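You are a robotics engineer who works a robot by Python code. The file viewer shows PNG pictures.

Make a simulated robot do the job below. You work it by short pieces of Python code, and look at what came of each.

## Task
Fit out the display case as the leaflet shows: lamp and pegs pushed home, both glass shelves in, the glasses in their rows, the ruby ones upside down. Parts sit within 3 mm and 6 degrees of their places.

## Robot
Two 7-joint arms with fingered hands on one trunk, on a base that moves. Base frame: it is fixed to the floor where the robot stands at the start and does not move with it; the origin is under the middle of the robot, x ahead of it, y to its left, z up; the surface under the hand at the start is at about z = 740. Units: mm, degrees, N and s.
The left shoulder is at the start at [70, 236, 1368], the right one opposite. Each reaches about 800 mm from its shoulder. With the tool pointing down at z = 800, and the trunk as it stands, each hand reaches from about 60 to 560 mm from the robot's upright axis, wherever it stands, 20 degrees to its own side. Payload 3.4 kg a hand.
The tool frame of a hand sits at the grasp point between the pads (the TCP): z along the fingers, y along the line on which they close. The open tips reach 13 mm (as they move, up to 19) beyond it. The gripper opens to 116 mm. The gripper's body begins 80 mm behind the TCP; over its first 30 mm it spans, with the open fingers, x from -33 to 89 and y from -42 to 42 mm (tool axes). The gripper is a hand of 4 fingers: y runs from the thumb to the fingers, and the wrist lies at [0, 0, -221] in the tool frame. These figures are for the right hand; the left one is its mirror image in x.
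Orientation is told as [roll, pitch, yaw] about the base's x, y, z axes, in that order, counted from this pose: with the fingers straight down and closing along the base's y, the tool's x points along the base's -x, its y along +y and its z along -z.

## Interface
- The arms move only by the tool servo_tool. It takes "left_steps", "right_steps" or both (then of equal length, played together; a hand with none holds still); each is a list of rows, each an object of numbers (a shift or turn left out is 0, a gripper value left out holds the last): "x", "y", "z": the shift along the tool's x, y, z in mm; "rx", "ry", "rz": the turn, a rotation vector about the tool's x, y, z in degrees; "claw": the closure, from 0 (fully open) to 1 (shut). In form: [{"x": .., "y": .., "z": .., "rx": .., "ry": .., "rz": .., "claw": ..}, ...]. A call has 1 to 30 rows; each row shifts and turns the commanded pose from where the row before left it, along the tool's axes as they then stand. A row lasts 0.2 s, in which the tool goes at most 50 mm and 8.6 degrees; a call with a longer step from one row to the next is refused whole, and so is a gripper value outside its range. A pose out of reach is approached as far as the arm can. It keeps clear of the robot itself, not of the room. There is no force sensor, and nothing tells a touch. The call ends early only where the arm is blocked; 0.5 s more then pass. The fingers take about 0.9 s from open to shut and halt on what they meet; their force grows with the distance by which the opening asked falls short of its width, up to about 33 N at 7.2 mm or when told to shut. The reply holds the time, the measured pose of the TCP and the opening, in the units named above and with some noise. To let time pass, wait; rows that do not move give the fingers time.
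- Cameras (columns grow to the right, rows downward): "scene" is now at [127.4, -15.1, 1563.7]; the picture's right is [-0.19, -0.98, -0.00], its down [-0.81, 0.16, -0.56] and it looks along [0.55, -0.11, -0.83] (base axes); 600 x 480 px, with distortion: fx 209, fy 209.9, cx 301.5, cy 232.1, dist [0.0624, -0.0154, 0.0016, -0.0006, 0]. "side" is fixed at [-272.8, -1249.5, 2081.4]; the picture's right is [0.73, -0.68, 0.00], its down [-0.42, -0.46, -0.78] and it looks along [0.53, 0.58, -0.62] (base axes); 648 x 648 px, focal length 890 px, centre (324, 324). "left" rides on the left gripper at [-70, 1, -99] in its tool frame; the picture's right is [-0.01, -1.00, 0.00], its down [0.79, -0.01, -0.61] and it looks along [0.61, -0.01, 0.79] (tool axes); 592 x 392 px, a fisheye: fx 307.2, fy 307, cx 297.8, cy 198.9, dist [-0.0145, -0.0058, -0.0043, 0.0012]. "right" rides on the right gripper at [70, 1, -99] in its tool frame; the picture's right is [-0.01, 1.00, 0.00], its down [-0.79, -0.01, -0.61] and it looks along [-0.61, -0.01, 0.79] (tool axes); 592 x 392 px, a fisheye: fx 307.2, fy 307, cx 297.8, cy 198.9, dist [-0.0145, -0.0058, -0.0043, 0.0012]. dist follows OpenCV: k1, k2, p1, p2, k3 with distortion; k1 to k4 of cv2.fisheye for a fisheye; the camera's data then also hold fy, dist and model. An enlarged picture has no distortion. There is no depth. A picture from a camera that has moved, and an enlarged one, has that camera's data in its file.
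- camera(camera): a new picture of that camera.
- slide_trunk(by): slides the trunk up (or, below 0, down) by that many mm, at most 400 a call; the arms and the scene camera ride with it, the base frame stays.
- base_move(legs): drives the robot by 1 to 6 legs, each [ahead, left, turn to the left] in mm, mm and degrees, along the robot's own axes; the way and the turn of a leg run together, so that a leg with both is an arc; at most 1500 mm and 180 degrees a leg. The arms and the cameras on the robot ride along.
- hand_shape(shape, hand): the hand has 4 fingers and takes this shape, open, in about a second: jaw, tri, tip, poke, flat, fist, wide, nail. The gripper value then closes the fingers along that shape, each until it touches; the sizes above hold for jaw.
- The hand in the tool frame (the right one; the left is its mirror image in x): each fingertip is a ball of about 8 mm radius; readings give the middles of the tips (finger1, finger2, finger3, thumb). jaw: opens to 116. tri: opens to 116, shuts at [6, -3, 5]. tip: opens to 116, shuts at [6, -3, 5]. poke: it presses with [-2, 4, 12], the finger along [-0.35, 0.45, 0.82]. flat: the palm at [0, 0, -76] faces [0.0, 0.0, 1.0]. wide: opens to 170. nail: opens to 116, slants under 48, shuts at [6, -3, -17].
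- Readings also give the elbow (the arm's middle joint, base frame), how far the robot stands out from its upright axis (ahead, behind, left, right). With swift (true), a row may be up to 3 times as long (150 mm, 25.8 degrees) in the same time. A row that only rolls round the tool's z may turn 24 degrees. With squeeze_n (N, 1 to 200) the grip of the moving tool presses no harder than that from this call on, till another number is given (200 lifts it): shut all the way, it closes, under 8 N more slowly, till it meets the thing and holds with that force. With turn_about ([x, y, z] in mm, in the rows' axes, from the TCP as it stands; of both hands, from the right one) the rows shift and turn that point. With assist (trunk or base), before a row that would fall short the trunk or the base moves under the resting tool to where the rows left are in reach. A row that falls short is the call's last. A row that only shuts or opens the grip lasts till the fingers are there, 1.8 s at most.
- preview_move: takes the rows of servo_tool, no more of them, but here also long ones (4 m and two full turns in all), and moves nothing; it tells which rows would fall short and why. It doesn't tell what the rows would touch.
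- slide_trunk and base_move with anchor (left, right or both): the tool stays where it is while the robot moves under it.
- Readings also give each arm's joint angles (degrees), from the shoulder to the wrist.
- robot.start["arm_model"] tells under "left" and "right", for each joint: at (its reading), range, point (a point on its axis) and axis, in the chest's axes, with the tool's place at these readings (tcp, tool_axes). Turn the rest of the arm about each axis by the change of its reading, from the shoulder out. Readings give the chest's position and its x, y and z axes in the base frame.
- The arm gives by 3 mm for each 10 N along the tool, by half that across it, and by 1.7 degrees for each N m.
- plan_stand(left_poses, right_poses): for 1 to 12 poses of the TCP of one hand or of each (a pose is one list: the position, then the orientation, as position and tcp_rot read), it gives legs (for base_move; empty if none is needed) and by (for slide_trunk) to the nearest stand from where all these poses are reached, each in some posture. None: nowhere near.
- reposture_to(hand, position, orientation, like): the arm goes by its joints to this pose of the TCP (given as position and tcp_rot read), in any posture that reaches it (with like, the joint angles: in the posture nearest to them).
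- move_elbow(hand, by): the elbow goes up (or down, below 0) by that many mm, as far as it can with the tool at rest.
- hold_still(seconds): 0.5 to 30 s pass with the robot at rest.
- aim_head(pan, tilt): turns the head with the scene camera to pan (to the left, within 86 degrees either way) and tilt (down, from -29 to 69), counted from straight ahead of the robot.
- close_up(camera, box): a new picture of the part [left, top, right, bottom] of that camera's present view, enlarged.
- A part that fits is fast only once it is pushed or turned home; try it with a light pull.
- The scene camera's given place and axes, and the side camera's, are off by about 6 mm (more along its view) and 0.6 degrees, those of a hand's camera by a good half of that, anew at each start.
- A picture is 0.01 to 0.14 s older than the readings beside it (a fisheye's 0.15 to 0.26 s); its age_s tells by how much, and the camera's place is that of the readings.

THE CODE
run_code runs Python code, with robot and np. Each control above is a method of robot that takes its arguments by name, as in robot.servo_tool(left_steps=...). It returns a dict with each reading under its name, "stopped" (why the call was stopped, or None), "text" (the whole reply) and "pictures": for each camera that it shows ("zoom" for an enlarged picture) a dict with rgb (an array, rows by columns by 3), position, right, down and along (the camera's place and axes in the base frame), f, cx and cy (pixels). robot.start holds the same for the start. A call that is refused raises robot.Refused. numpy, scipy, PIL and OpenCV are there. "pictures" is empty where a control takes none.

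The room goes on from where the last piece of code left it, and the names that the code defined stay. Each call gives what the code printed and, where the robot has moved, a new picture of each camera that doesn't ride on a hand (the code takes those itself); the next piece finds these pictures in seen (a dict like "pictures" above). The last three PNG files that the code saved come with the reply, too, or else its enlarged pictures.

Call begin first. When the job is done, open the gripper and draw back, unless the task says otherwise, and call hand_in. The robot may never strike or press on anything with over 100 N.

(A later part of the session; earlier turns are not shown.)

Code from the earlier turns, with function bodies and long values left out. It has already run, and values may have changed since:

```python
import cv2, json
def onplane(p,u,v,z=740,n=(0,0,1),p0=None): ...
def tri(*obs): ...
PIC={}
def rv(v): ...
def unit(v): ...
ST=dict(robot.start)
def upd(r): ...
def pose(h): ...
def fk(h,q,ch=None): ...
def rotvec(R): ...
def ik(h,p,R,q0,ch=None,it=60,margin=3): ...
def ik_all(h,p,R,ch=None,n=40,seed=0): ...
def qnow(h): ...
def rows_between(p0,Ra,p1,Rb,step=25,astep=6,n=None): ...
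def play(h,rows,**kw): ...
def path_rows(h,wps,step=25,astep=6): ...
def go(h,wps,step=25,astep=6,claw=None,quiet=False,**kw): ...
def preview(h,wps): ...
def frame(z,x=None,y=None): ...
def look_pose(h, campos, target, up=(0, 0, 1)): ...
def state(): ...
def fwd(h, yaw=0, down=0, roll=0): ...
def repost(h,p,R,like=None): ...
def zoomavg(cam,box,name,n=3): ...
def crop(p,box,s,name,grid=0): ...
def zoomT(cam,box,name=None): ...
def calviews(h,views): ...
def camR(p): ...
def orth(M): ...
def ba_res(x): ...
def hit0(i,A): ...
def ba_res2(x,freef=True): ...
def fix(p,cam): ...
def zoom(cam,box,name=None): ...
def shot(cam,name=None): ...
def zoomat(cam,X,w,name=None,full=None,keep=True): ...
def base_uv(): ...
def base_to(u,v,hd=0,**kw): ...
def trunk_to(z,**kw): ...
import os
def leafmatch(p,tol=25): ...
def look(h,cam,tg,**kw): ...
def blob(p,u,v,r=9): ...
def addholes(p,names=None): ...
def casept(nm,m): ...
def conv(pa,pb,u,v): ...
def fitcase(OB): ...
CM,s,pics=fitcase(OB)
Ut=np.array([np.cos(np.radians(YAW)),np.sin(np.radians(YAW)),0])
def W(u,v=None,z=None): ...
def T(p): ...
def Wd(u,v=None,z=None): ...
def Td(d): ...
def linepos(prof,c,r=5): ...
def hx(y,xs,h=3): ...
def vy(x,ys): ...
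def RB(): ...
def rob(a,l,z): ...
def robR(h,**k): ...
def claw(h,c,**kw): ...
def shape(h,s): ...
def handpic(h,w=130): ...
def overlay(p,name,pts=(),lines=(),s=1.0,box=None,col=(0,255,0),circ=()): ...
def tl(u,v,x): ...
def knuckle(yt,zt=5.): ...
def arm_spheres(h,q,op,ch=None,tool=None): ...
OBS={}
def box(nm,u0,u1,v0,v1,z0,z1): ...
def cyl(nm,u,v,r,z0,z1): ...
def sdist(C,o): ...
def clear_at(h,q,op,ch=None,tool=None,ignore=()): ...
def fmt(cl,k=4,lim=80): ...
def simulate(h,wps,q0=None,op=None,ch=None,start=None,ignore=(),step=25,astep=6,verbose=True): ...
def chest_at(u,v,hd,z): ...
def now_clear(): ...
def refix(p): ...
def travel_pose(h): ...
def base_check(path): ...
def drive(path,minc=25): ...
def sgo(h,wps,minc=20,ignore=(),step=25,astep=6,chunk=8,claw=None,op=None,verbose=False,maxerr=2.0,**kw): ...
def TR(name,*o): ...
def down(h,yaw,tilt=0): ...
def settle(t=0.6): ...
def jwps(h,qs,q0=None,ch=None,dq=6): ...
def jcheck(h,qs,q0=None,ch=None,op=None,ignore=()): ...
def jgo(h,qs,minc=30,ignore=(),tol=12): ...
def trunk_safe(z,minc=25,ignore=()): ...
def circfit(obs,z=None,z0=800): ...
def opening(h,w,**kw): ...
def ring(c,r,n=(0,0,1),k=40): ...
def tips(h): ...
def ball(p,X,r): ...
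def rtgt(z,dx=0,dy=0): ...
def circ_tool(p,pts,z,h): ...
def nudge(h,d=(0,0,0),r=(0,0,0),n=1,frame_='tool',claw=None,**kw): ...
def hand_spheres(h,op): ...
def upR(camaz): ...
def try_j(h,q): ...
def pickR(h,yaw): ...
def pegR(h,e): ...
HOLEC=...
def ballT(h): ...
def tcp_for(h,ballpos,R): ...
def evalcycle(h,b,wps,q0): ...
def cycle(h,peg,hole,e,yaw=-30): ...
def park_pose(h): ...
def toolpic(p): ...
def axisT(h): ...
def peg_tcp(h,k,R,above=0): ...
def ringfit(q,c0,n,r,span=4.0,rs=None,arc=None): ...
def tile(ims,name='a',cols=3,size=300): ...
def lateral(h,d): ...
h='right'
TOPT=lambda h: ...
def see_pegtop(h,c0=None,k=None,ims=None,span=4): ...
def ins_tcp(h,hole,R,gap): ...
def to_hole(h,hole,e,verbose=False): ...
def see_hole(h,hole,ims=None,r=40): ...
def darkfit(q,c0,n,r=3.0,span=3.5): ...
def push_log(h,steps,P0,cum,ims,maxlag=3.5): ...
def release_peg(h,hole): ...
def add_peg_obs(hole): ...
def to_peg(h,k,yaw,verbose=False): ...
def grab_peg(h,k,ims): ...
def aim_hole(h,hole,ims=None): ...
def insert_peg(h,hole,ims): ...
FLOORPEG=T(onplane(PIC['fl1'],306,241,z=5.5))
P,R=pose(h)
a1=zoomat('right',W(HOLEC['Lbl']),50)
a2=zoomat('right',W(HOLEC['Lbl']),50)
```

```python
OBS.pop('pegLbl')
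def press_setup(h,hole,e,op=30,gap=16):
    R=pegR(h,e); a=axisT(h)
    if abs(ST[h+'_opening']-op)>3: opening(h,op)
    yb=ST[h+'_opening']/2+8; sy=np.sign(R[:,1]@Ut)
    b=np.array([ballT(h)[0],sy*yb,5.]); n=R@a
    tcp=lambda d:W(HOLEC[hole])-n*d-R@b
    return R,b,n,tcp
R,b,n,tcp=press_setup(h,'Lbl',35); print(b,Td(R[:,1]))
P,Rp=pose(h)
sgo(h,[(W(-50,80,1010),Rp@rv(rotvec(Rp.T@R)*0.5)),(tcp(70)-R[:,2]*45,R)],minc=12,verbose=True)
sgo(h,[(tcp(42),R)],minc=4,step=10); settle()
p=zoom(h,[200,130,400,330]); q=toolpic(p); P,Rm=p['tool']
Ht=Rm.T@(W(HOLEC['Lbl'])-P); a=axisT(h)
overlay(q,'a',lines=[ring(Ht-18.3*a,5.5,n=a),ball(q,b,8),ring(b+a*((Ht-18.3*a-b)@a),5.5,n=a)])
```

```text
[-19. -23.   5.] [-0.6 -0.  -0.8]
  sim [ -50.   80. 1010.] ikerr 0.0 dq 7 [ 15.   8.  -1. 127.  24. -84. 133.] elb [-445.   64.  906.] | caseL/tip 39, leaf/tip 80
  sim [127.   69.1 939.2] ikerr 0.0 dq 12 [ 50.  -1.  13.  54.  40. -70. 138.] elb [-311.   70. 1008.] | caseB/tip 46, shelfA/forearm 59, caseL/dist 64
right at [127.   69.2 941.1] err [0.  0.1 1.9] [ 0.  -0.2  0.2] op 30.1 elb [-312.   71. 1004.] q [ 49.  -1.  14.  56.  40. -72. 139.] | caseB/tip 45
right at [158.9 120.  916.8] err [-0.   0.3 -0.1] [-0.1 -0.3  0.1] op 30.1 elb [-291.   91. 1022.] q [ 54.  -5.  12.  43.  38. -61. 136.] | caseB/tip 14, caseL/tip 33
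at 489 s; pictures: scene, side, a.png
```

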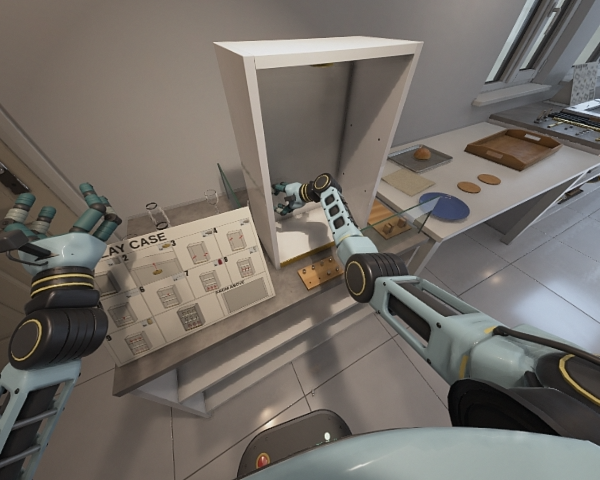

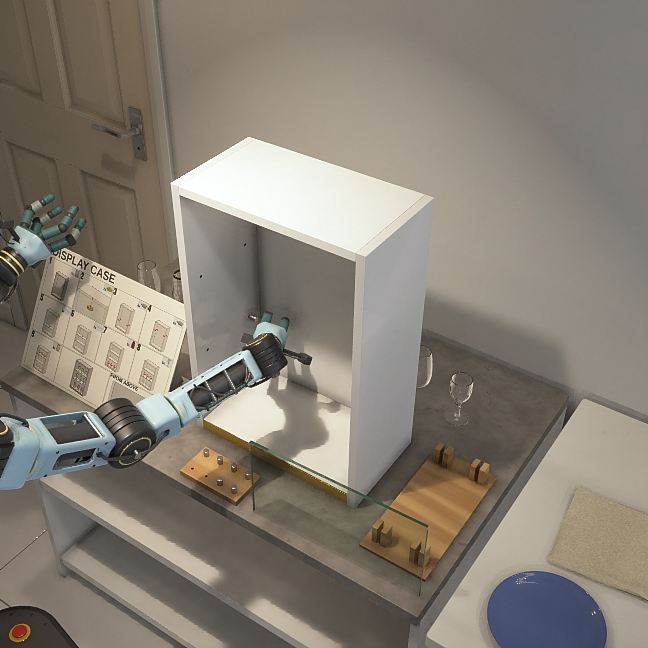

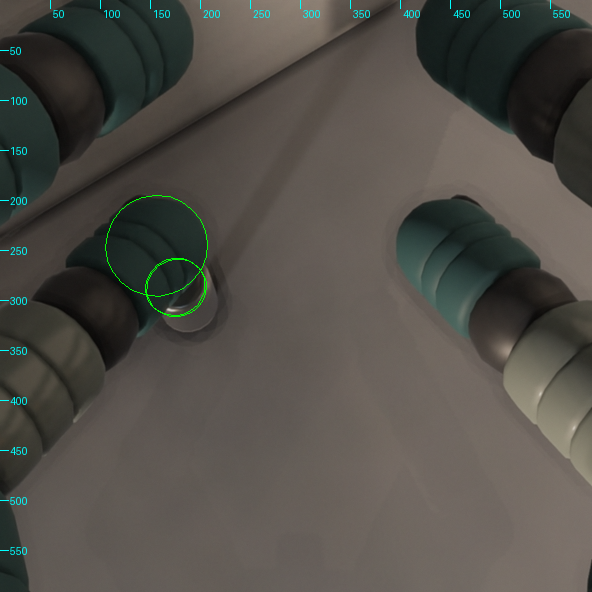

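```python
def press_steps(h,b,steps,first=0,maxlag=4.0):
    a=axisT(h); l=np.array([0.5*(1 if h=='right' else -1),0,0.866]); P0,R=pose(h); n=R@a; cum=0; side=0; ims=[]
    wall=lambda:CM['a']-abs(T(pose(h)[0]+pose(h)[1]@b)[1])
    if first: nudge(h,a*first,n=4); cum=first
    lag=0
    for st in steps:
        ds=0.35*st if lag>0.8 else 0
        nudge(h,a*st+l*ds,n=2); cum+=st; side+=ds; settle(0.5); P=pose(h)[0]; trav=(P-P0)@n; lag=cum-trav
        ft=np.array(ST[h+'_fingertips']); k=np.argmin(np.linalg.norm(ft-b,axis=1))
        print('  cmd %.1f trav %.1f wall %.1f'%(cum,trav,wall()),'tip',ft[k],'side',R.T@(P-P0-n*trav))
        ims.append(zoom(h,[220,165,320,265])['rgb'] if b[1]<0 and h=='right' or b[1]>0 and h=='left' else zoom(h,[285,165,385,265])['rgb'])
        if lag>maxlag: break
    nudge(h,-a*(cum-5)-l*side,n=4); settle()
    return ims
ims=press_steps(h,b,[2,2,2,2,2,2,2],first=13)
ims.append(zoom(h,[220,165,320,265])['rgb'])
tile(ims,cols=4,size=250)
```

```text
cmd 15.0 trav 14.6 wall 27.1 tip [-18.8 -23.1   5. ] side [1.  0.2 1.7]
  cmd 17.0 trav 15.1 wall 26.7 tip [-18.5 -22.6   4. ] side [ 1.1 -0.   1.8]
  cmd 19.0 trav 15.7 wall 26.1 tip [-18.8 -24.9   5.6] side [0.8 0.5 1.3]
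  cmd 21.0 trav 15.2 wall 26.7 tip [-19.2 -22.4   5.3] side [0.6 0.1 1. ]
at 497 s; pictures: scene, side, a.png
```

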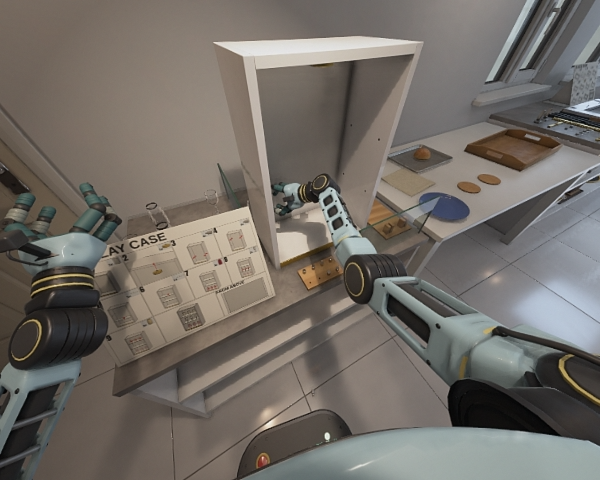

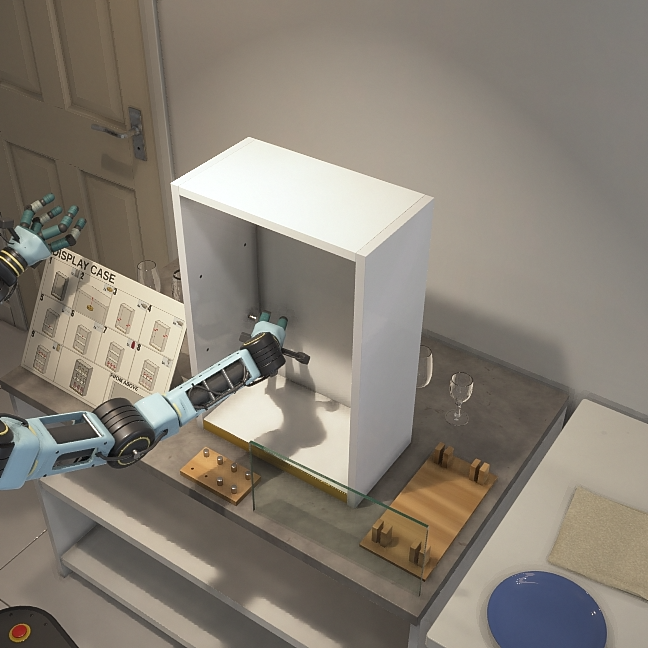

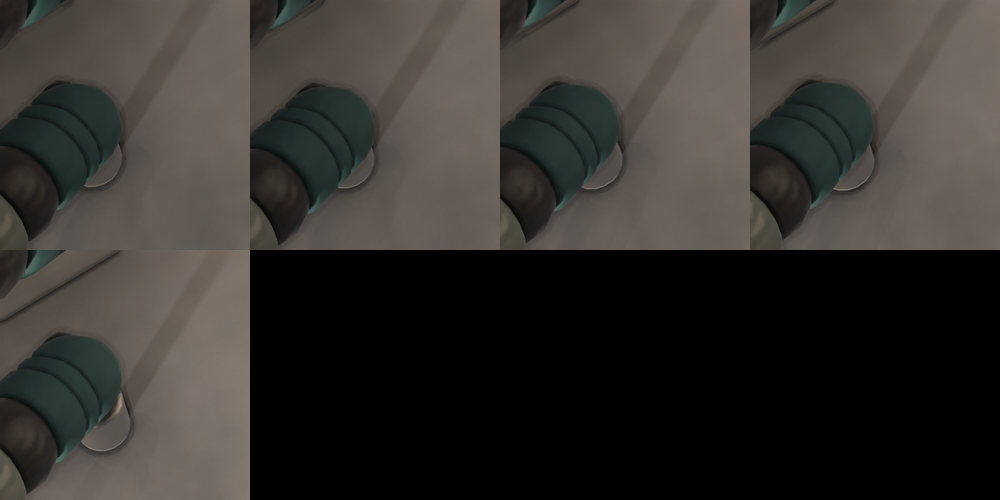

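```python
def case_shift():
    out=[]
    for nm,bx,rois in(('sd1',[170,130,440,400],[(150,0,260,70),(570,130,648,220),(420,260,500,340),(0,100,70,180)]),):
        new=zoom('side',bx)['rgb'].astype(np.float32).mean(2); old=PIC[nm]['rgb'].astype(np.float32).mean(2)
        for x0,y0,x1,y1 in rois:
            ga=lambda g:np.hypot(cv2.Sobel(g,cv2.CV_32F,1,0),cv2.Sobel(g,cv2.CV_32F,0,1))
            t=ga(old)[y0+8:y1-8,x0+8:x1-8]; r=cv2.matchTemplate(ga(new)[y0:y1,x0:x1],t,cv2.TM_CCOEFF_NORMED); iy,ix=np.unravel_index(r.argmax(),r.shape)
            out.append((int(ix-8),int(iy-8),round(float(r.max()),2)))
    return out
print(case_shift(),'px, 0.75 mm each')
print(ST[h+'_joint angles'],T(pose(h)[0]),Td(rotvec(pose(h)[1]@R.T)))
zoomat('side',W(100,140,960),170,'a')
```

```text
[(0, 0, 1.0), (0, 0, 1.0), (0, 0, 1.0), (0, 0, 1.0)] px, 0.75 mm each
[54.2, -6.0, 11.9, 43.2, 37.6, -60.6, 136.9] [160.6 125.5 916.8] [ 0.1 -0.1 -0.1]
at 497 s; pictures: a.png
```

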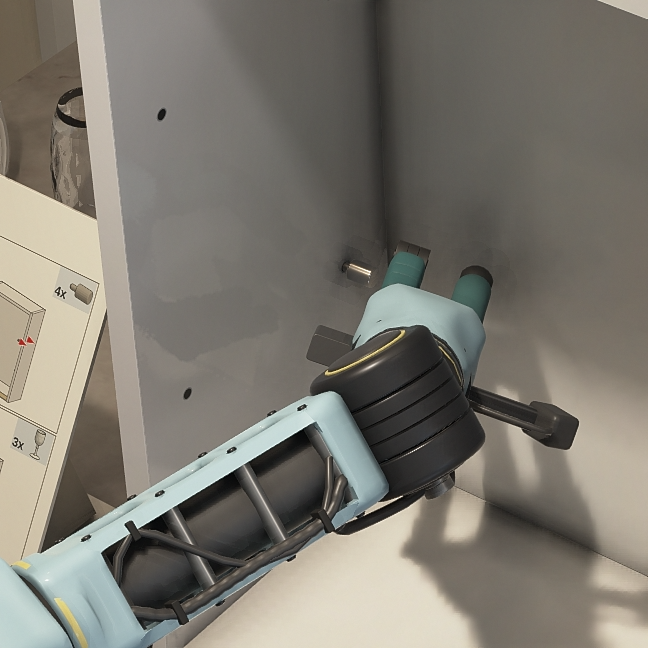

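```python
a=axisT(h)
rows=rows_between(np.zeros(3),np.eye(3),a*24,np.eye(3),n=8)
print(robot.preview_move(right_steps=rows)['text'])
wall=lambda:CM['a']-abs(T(pose(h)[0]+pose(h)[1]@b)[1])
for st in(8,3,3):
    r=upd(robot.servo_tool(right_steps=rows_between(np.zeros(3),np.eye(3),a*st,np.eye(3),n=3))); settle(0.5)
    print(r['stopped'],[l for l in r['text'].split('\n') if not any(l.startswith(k) for k in('t:','left_','right_','trunk','robot','stands','chest','head'))])
    print('wall %.1f'%wall(),T(pose(h)[0]),Td(rotvec(pose(h)[1]@R.T)),qnow(h),T(ST['right_elbow']),ST['chest position'])
s1=zoomat('side',W(100,140,960),170); s2=zoomat('scene',W(0,80,1000),170)
nudge(h,-a*14,n=3)
tile([s1['rgb'],s2['rgb']],size=600)
```

```text
every row is in reach
right fingertips at the last pose, as now bent (base frame): [[642.0, -105.0, 890.0], [619.0, -76.0, 901.0], [644.0, -71.0, 939.0], [666.0, -99.0, 928.0]]
None ["right joints allow a turn about the tool's z of: [40.0, -320.0]"]
wall 28.7 [158.8 133.  916.4] [ 0.1 -0.1 -0.1] [ 53.3  -6.9  11.4  44.7  36.9 -60.5 137.9] [-296.2   94.  1019.8] [-96.9, -35.4, 1158.6]
None ["right joints allow a turn about the tool's z of: [40.0, -320.0]"]
wall 26.2 [158.6 135.5 916. ] [ 0.1 -0.1 -0.1] [ 53.1  -7.1  11.3  45.   36.7 -60.4 138.3] [-297.3   95.2 1016.5] [-96.8, -35.6, 1158.6]
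None ["right joints allow a turn about the tool's z of: [40.0, -320.0]"]
wall 25.9 [158.5 135.9 916.5] [ 0.3 -0.1 -0.4] [ 52.7  -7.4  11.2  45.9  36.3 -60.4 138.9] [-297.7   98.8 1017.1] [-95.9, -36.8, 1157.8]
at 503 s; pictures: scene, side, a.png
```

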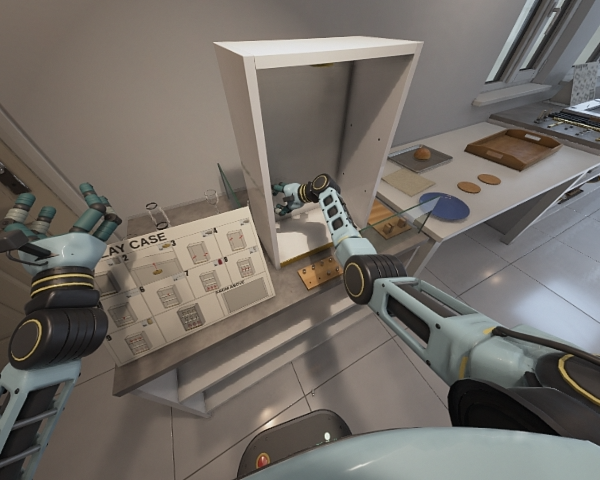

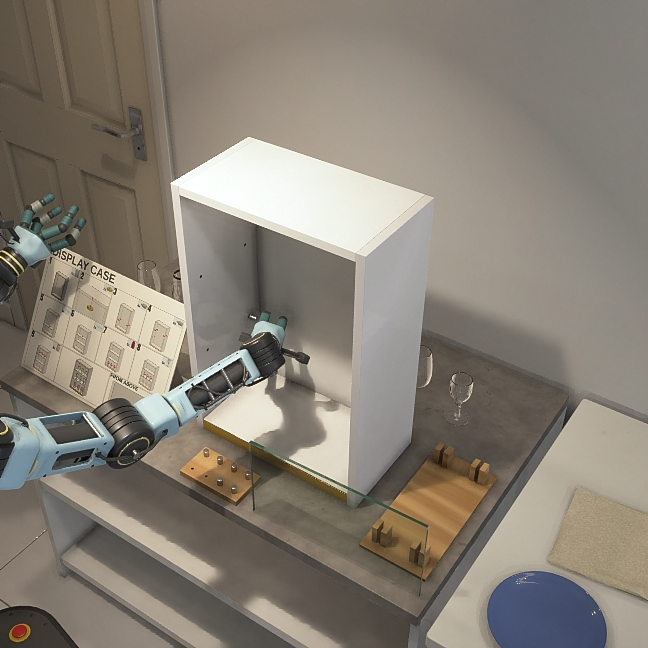

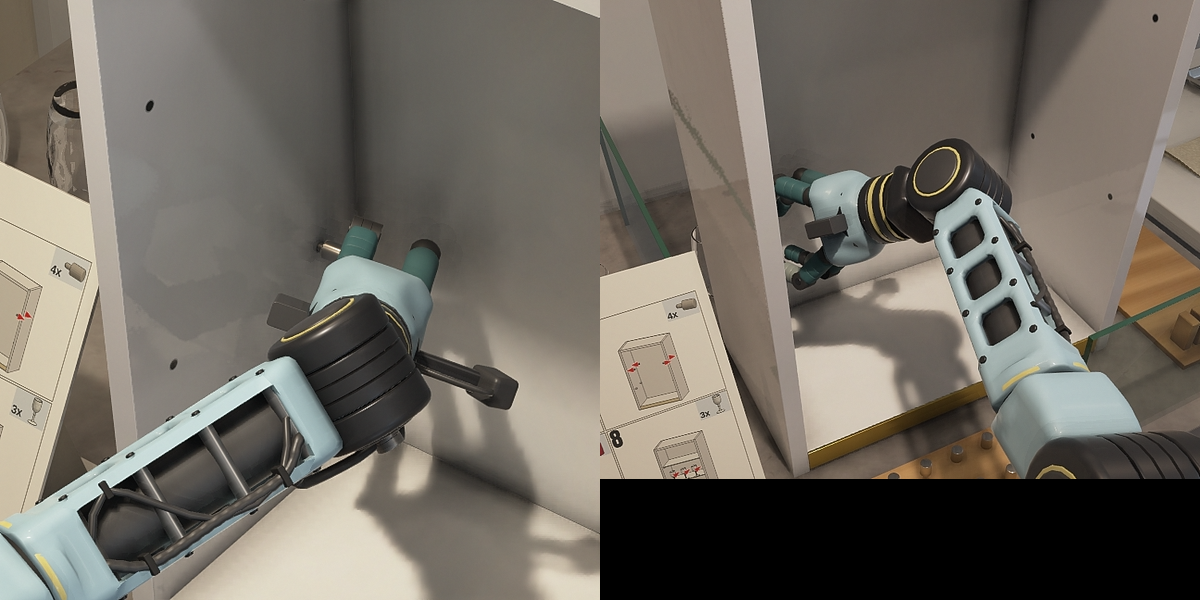

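```python
l=np.array([0.5,0,0.866]); P0,R0_=pose(h); n=R0_@a; cum=0; side=0; ims=[]
print('start wall %.1f'%wall())
nudge(h,a*9,n=3); cum=9
for st in(3,2,2,2,2,2):
    ds=0.3*st if cum>=11 else 0
    nudge(h,a*st+l*ds,n=2); cum+=st; side+=ds; settle(0.5); P,Rm=pose(h); trav=(P-P0)@n
    ft=np.array(ST[h+'_fingertips']); k=np.argmin(np.linalg.norm(ft-b,axis=1)); cs=case_shift()
    print('cmd %.1f trav %.1f wall %.1f'%(cum,trav,wall()),'tip',ft[k],'side',R0_.T@(P-P0-n*trav),'rot',Td(rotvec(Rm@R0_.T)),'case',[c[:2] for c in cs[:2]])
    ims.append(zoomat('side',W(HOLEC['Lbl']),30)['rgb'])
    if wall()<22.5 or max(abs(c[0])+abs(c[1]) for c in cs)>2: break
nudge(h,-a*cum-l*side,n=6); settle()
tile(ims,cols=6,size=200)
```

```text
start wall 36.6
cmd 12.0 trav 10.8 wall 25.9 tip [-18.7 -22.5   4.1] side [0.2 1.1 0.4] rot [ 0.2 -0.  -0.2] case [(0, 0), (0, 0)]
cmd 14.0 trav 11.1 wall 25.6 tip [-18.8 -22.7   4.7] side [0.2 0.1 0.4] rot [ 0.2 -0.  -0.3] case [(0, 0), (0, 0)]
cmd 16.0 trav 11.3 wall 25.4 tip [-18.8 -22.7   4.7] side [0.4 0.2 0.7] rot [ 0.3  0.  -0.4] case [(0, 0), (0, 0)]
cmd 18.0 trav 11.4 wall 25.5 tip [-19.4 -23.    3.7] side [ 1.3 -0.3  2.3] rot [ 0.5  0.1 -0.6] case [(0, 0), (0, 0)]
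cmd 20.0 trav 12.3 wall 24.5 tip [-19.1 -21.7   4.9] side [0.9 0.5 1.5] rot [ 0.5 -0.1 -0.6] case [(0, 0), (0, 0)]
cmd 22.0 trav 13.3 wall 23.7 tip [-19.2 -22.3   4.3] side [0.8 0.6 1.4] rot [ 0.6 -0.1 -0.9] case [(0, 0), (0, 0)]
at 513 s; pictures: scene, side, a.png
```

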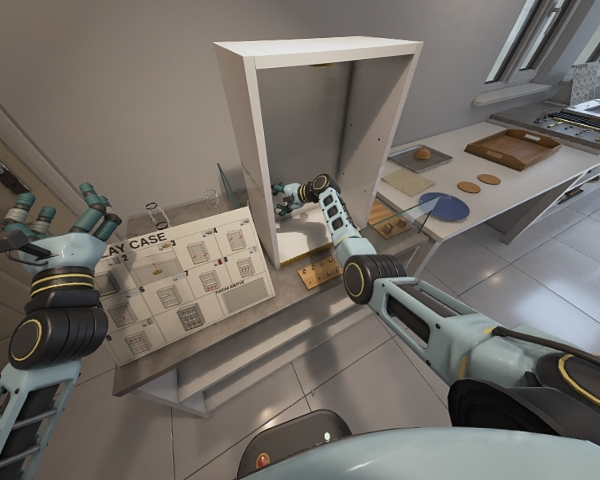

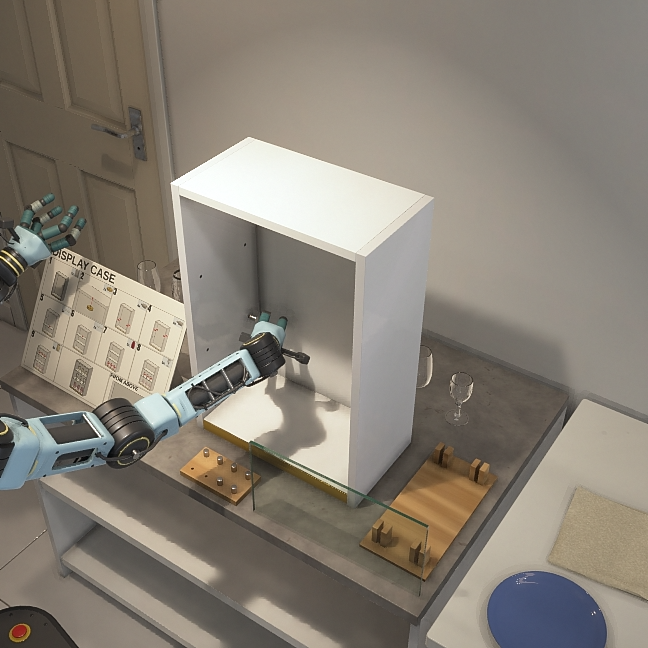

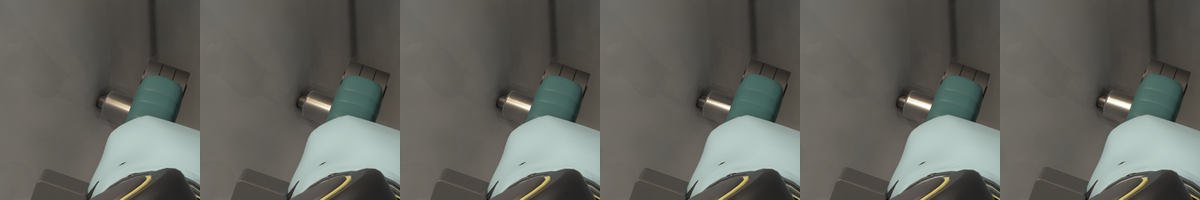

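```python
def wiggle_rows(h,pts):
    a=axisT(h); l=np.array([0.5*(1 if h=='right' else -1),0,0.866]); y=np.array([0,1.,0]); rows=[]; prev=np.zeros(3)
    for da,dl,dy in pts:
        c=a*da+l*dl+y*dy; d=c-prev; prev=c; rows.append(dict(x=float(d[0]),y=float(d[1]),z=float(d[2])))
    return rows
print('start wall %.1f'%wall()); P0,R0_=pose(h); g=wall()-26.2
before=zoomat('side',W(HOLEC['Lbl']),20)['rgb']
nudge(h,a*(g+5),n=6); settle(0.5); print('%.1f'%wall())
for rad in(1.0,2.0,3.0):
    pts=[(0,rad*np.cos(t),rad*np.sin(t)) for t in np.linspace(0,2*np.pi,13)]+[(0,0,0)]
    play(h,wiggle_rows(h,pts)); settle(0.5); print(rad,'wall %.1f'%wall())
nudge(h,-a*(g+5),n=6); settle()
after=zoomat('side',W(HOLEC['Lbl']),20)['rgb']; tile([before,after],size=400)
```

```text
start wall 35.9
24.9
1.0 wall 24.4
2.0 wall 24.7
3.0 wall 22.8
at 529 s; pictures: scene, side, a.png
```

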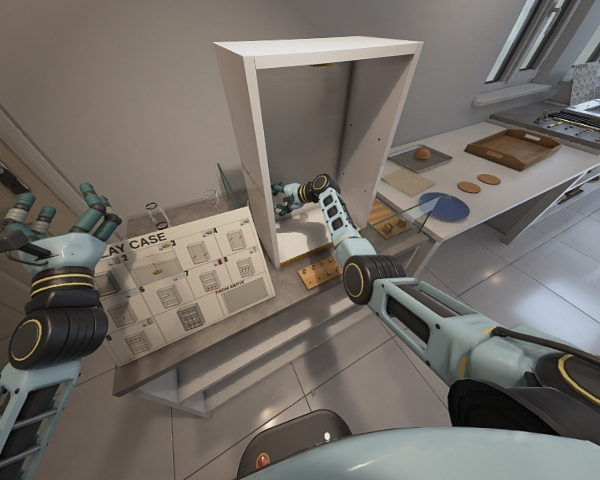

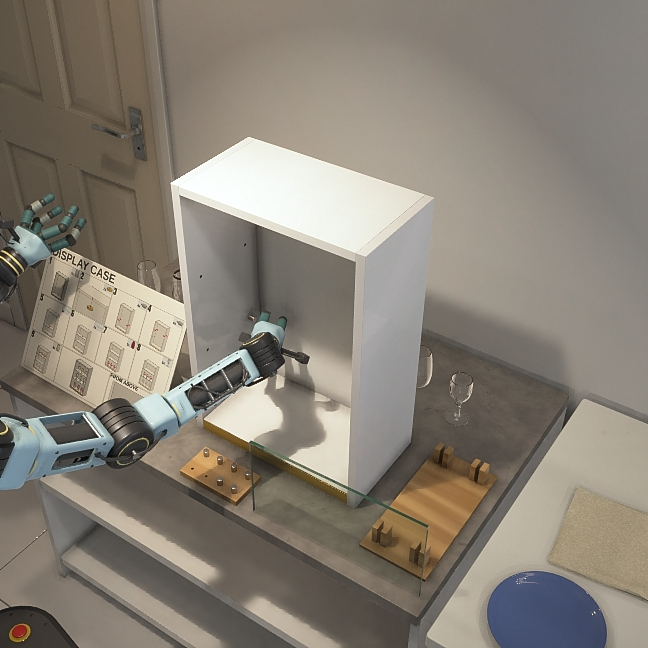

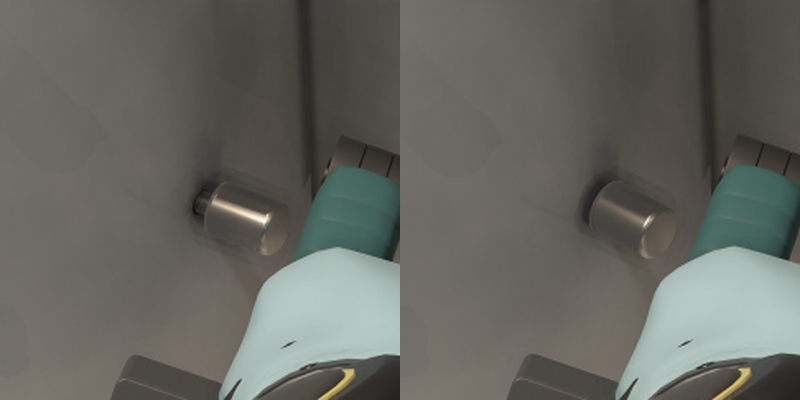

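```python
print('start wall %.1f'%wall()); g=wall()-22
nudge(h,a*(g+2),n=6); settle(0.5); print('%.1f'%wall())
nudge(h,a*2.5,n=2); settle(0.5); print('%.1f'%wall())
for rad in(2.0,3.0):
    pts=[(0,rad*np.cos(t),rad*np.sin(t)) for t in np.linspace(0,2*np.pi,13)]+[(0,0,0)]
    play(h,wiggle_rows(h,pts)); settle(0.5); print(rad,'wall %.1f'%wall())
nudge(h,-a*(g+4.5),n=6); settle()
after2=zoomat('side',W(HOLEC['Lbl']),20)['rgb']
P,Rm=pose(h); sgo(h,[(P-Rm[:,2]*70+Wd(-15,-10,0),Rm)],minc=3)
sgo(h,[(W(-50,80,1010),Rm@rv(rotvec(Rm.T@fwd('right',yaw=-5,down=15))*0.5)),(W(-60,160,960),fwd('right',yaw=-5,down=15))]); settle()
a2=zoomat('right',W(HOLEC['Lbl']),50)
tile([after2,a2['rgb']],size=500)
```

```text
start wall 36.1
23.1
21.6
2.0 wall 20.1
3.0 wall 19.6
right at [ 95.1  80.3 951.3] err [ 0.3  0.3 -0.7] [0. 0. 0.] op 29.8 elb [-337.   84.  974.] q [ 41.  -3.  12.  73.  39. -77. 145.] | 
right at [-61.2 160.7 960.9] err [-1.2  0.7  0.9] [-0.2  0.3  0.2] op 29.8 elb [-524.   52.  890.] q [ -1.  16. -31. 130. -24. -55. 125.] | caseL/tip 41
at 549 s; pictures: scene, side, a.png
```

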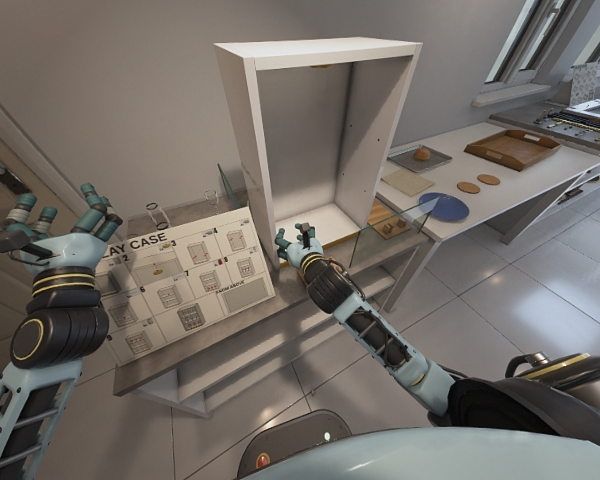

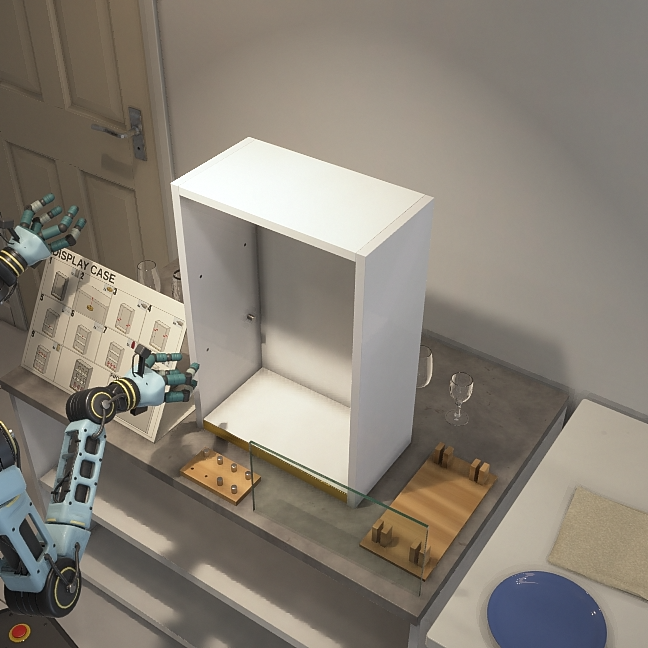

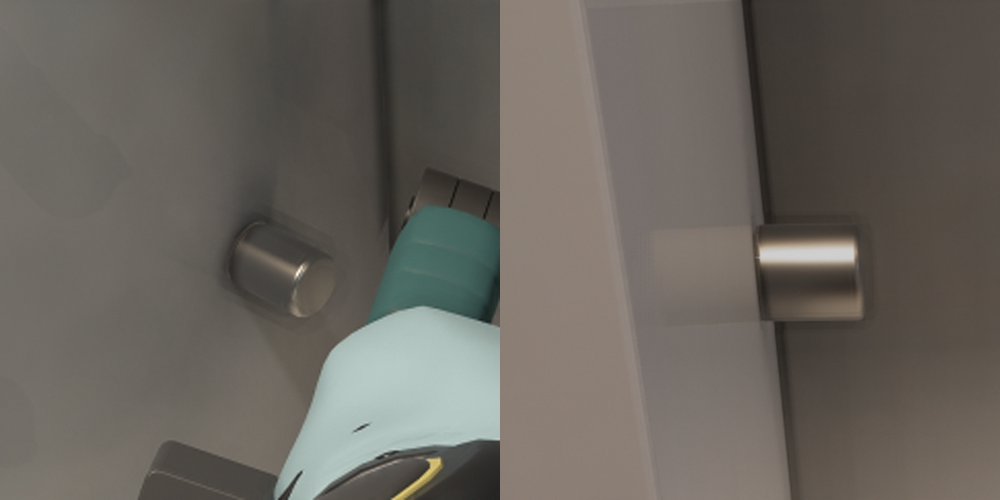

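```python
add_peg_obs('Lbl')
box('floor',-3000,3000,-3000,3000,-100,0)
sgo('right',[(W(-110,140,980),fwd('right',yaw=-15,down=25))])
drive([(-720,474,-12)])
sgo('left',[(rob(500,430,-15),robR('left',yaw=40,down=-20))],verbose=True)
sgo('right',[(rob(490,-200,-330),fwd('right',yaw=-25,down=55)),(rob(490,-200,-420),down('right',-25))],verbose=True)
now_clear(); print(T(pose('right')[0]))
```

```text
right at [-110.7  139.5  978.6] err [-0.7 -0.5 -1.4] [ 0.2 -0.2  0. ] op 29.8 elb [-526.   86.  888.] q [ -2.   9. -32. 140. -29. -78. 120.] | 
base path: caseL/rtip 91, leaf/ldist 109, table/BASE 126, leafstand/rtip 137, shelfA/rdist 145
base None [-715.7  475.3  -12.2]
  sim [-135.8  789.5 1143.5] ikerr 0.0 dq 4 [ -3.  30.   3. 131. 124.  55. -27.] elb [-553.  823.  920.] | 
left at [-134.   791.1 1140.9] err [ 1.8  1.6 -2.6] [-0.1 -0.3 -0.3] op 58.8 elb [-558.  822.  920.] q [ -4.  29.   3. 131. 123.  54. -26.] | 
  sim [-279.2  176.   828.5] ikerr 0.0 dq 4 [  1.   6. -15. 120. -10. -88. 117.] elb [-672.  202.  887.] | 
  sim [-279.2  176.   738.5] ikerr 0.0 dq 8 [  20.    1.   -7.   84.    4. -104.  110.] elb [-579.  204.  912.] | 
right at [-276.3  174.2  738.3] err [ 2.9 -1.8 -0.2] [-0.  -0.1  0.1] op 29.8 elb [-580.  204.  911.] q [  20.    1.   -7.   84.    3. -104.  110.] | 
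left 
right table/knuckle 93, pegboard/cam 107, leaf/knuckle 135, shelfA/cam 185
[-276.3  174.2  738.3]
at 559 s; pictures: scene, side
```

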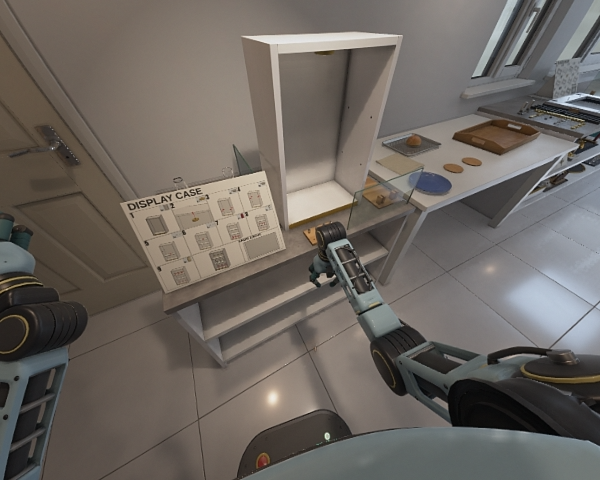

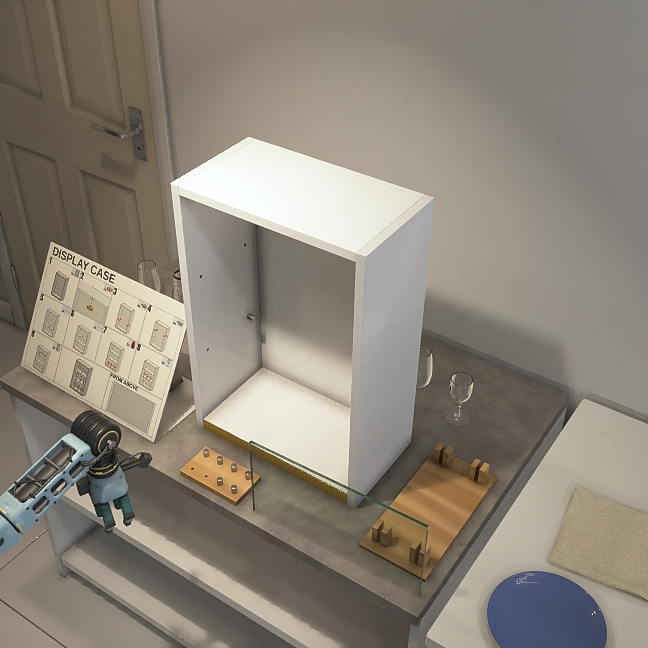

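```python
sgo('right',[(W(-262,168,655),down('right',-25))],verbose=True)
trunk_safe(900); trunk_safe(610)
shape('right','nail'); print(opening('right',22),ST['right_fingertips'])
upd(robot.aim_head(pan=-25,tilt=55))
settle(); print(T(pose('right')[0])); p=zoomat('right',W(FLOORPEG),120,'fp1'); now_clear()
```

```text
sim [-262.  168.  655.] ikerr 0.0 dq 6 [ 24.   1.  -7.  63.   3. -87. 109.] elb [-562.  203.  921.] | table/cam 40, pegboard/cam 51
right at [-262.9  168.2  655.3] err [-0.9  0.2  0.3] [0.  0.  0.1] op 29.8 elb [-565.  203.  919.] q [ 23.   0.  -7.  64.   3. -87. 108.] | table/cam 41, pegboard/cam 52
trunk: table/rcam 37, pegboard/rcam 52
chest z 904.4
trunk: table/lknuckle 38, leaf/lknuckle 72
chest z 609.5
21.8 [[18.9, 18.7, -17.7], [-19.1, 19.2, -18.2], [-18.4, -19.2, -18.2], [19.0, -18.4, -18.9]]
[-263.6  167.9  102.2]
left table/knuckle 37, leaf/dist 156, leafstand/tip 194
right table/cam 37, floor/tip 89
at 573 s; pictures: scene, side, fp1.png
```

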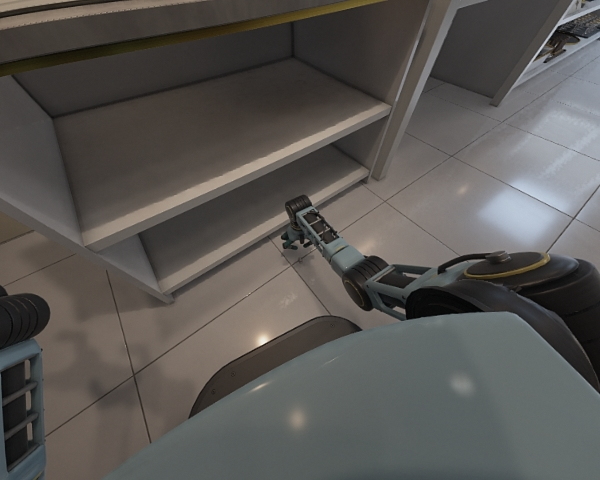

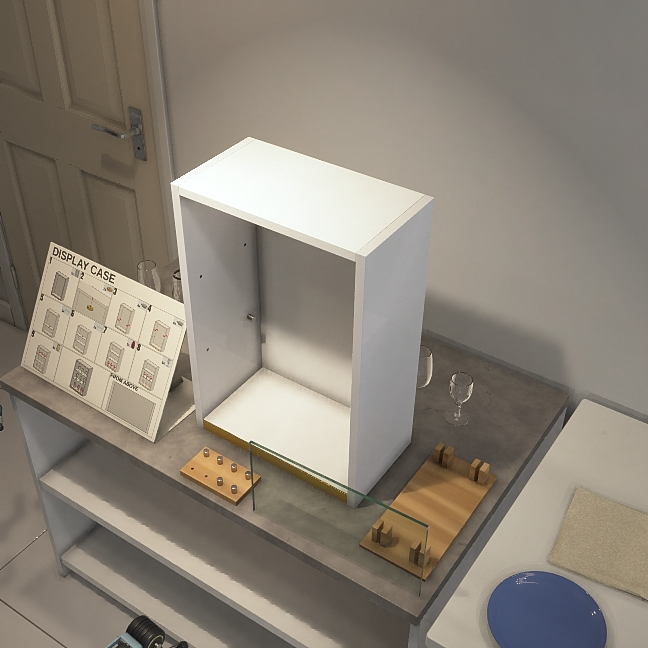

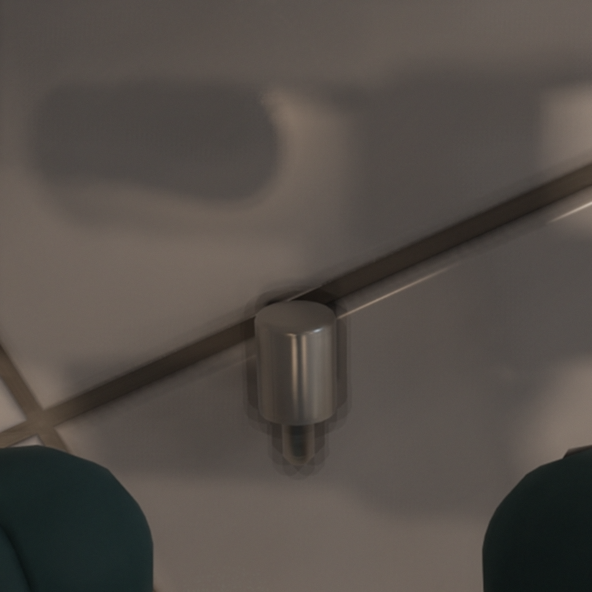

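```python
p=PIC['fp1']; E=onplane(p,295,318,z=6); Tp=onplane(p,299,459,z=6)
print(T(E),T(Tp),np.linalg.norm(E-Tp),'dia',np.linalg.norm(onplane(p,254,325,z=6)-onplane(p,337,322,z=6)),T(tri((p,295,318),(PIC['fl1'],305,226))[0]))
ax=unit(Tp-E); Rf=frame([0,0,-1],x=-ax); print(rotvec(pose(h)[1].T@Rf))
NB=np.array([-19,0,-18.4]); G=E+ax*6
trunk_safe(540,ignore=['floor'],minc=20)
sgo(h,[(np.r_[G[:2],26]-Rf@NB,Rf)],ignore=['floor'],step=10,verbose=True)
settle(); p=zoom(h,[240,170,360,290],'fp2'); q=toolpic(p); P,R=p['tool']; print(T(P+R@NB))
overlay(q,'fp2',lines=[ball(q,NB+[0,s*18.9,0],8) for s in(1,-1)]+[ring(R.T@(E-P),6,n=R.T@ax),ring(R.T@(E+14*ax-P),6,n=R.T@ax)])
zoomat('scene',G,50,'b')
```

```text
[-273.   174.1    6. ] [-294.1  183.3    6. ] 22.943190888657835 dia 12.180474947999656 [-268.9  172.5   17. ]
[ 0.2  0.  -1.3]
trunk: table/lknuckle 37
chest z 538.1
  sim [-261.1  168.9    7.6] ikerr 0.0 dq 6 [ 27.   0.  -8.  54.   4. -80. 107.] elb [-554.  202.  307.] | table/cam 34
right at [-261.6  170.5    8.9] err [-0.5  1.6  1.3] [ 0.3 -0.  -0.2] op 21.8 elb [-555.  203.  304.] q [ 26.   0.  -8.  56.   4. -81. 108.] | table/cam 35
[-278.7  178.    26.9]
at 576 s; pictures: scene, side, fp2.png, b.png
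```

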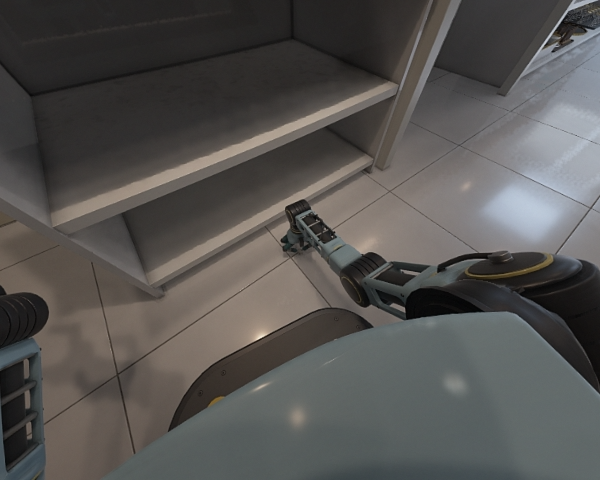

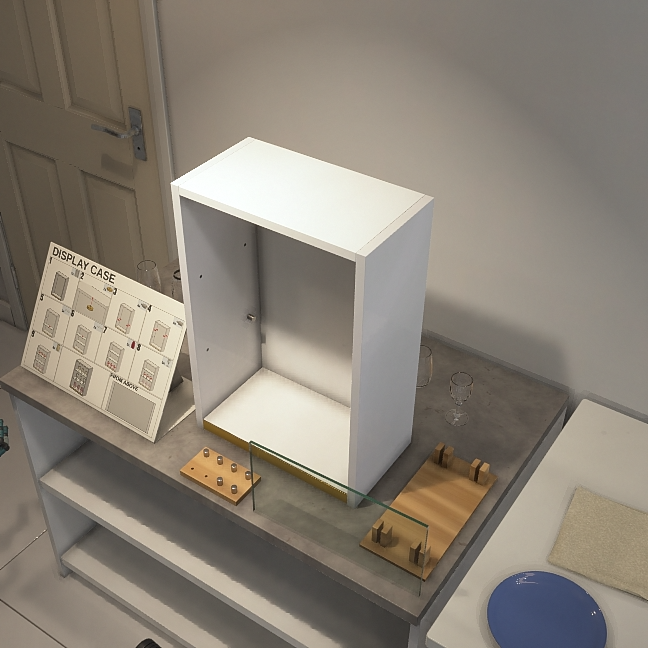

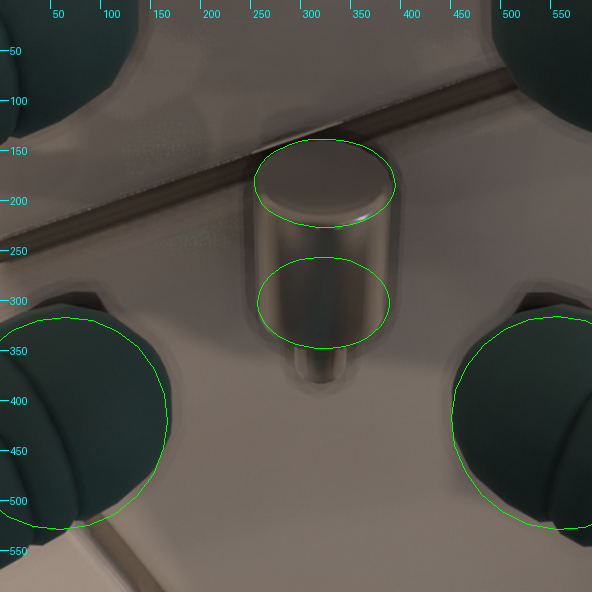

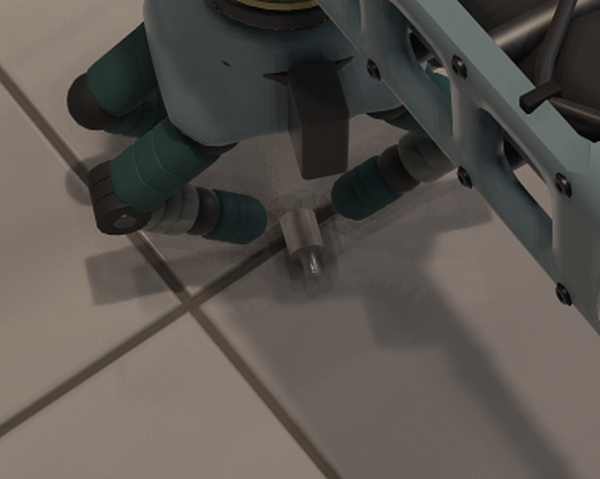

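```python
P,R=pose(h); d=R.T@(G-(P+R@NB)); print(d)
nudge(h,[d[0],d[1],12],n=4); settle(0.5); z0=(pose(h)[0]+pose(h)[1]@NB)[2]; cum=0; print(z0)
for st in(2,2,1.5,1.5,1.5):
    nudge(h,[0,0,st],n=2); cum+=st; settle(0.5); z=(pose(h)[0]+pose(h)[1]@NB)[2]; print('cmd %.1f z %.1f'%(z0-cum,z),np.array(ST[h+'_fingertips'])[:,1:].ravel())
    if z-(z0-cum)>1.4: break
p=zoom(h,[240,170,360,290],'fp2'); q=toolpic(p); P,R=p['tool']
overlay(q,'fp2',lines=[ball(q,NB+[0,s*18.9,0],8) for s in(1,-1)]+[ring(R.T@(E-P),6,n=R.T@ax),ring(R.T@(E+14*ax-P),6,n=R.T@ax)])
print(R.T@(G-P))
```

```text
[ 0.8  1.5 20.9]
13.79929938438075
cmd 11.8 z 11.4 [ 19.3 -16.8  19.2 -18.2 -19.2 -18.2 -19.6 -17.1]
cmd 9.8 z 11.3 [ 19.3 -16.8  19.2 -18.2 -19.2 -18.2 -19.6 -17.1]
[-20.1   0.2 -13.1]
at 580 s; pictures: scene, side, fp2.png
```

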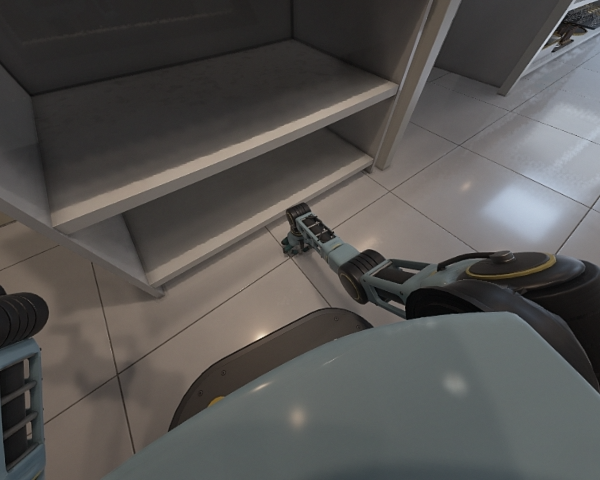

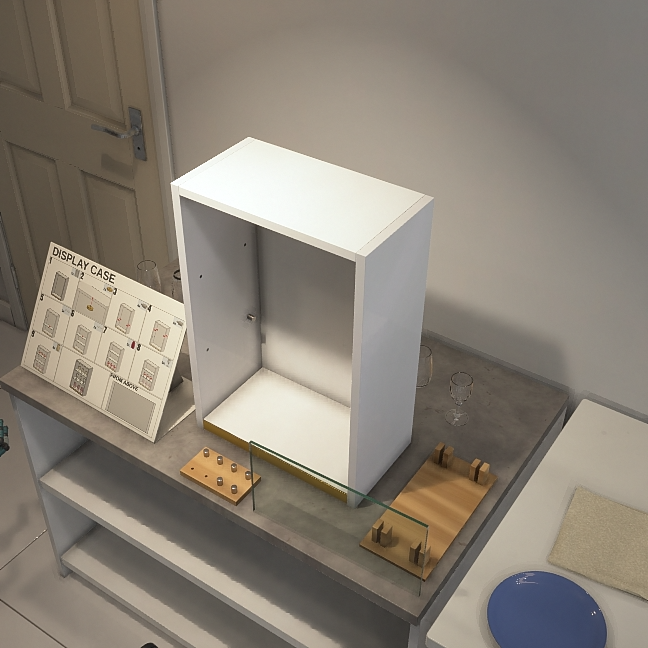

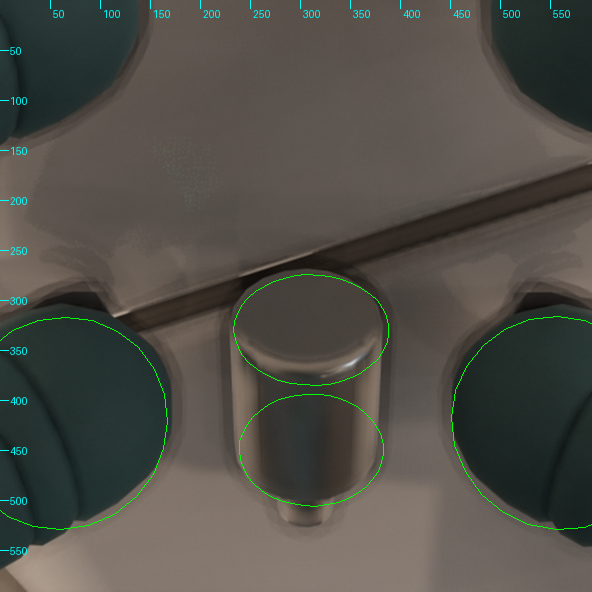

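```python
nudge(h,[0,0,0.7]); settle(0.5); print((pose(h)[0]+pose(h)[1]@NB)[2])
print(claw(h,1,squeeze_n=5),ST[h+'_fingertips']); settle(0.5); i1=zoom(h,[240,170,360,290])['rgb']
nudge(h,[0,0,-24],n=3); settle(); print(ST[h+'_opening'],ST[h+'_fingertips'])
p=zoom(h,[240,170,360,290],'fp3'); i3=zoomat('scene',pose(h)[0]+pose(h)[1]@NB,50)['rgb']
tile([i1,p['rgb'],i3],size=400); os.remove('fp3.png')
```

```text
10.866558513989233
2.7 [[18.5, 9.0, -17.4], [-19.0, 12.5, -17.1], [-19.0, -12.9, -17.4], [19.6, -7.5, -17.4]]
0.4 [[18.9, 7.0, -17.9], [-19.5, 7.0, -19.5], [-18.9, -7.0, -20.4], [19.6, -6.1, -18.3]]
at 584 s; pictures: scene, side, a.png
```

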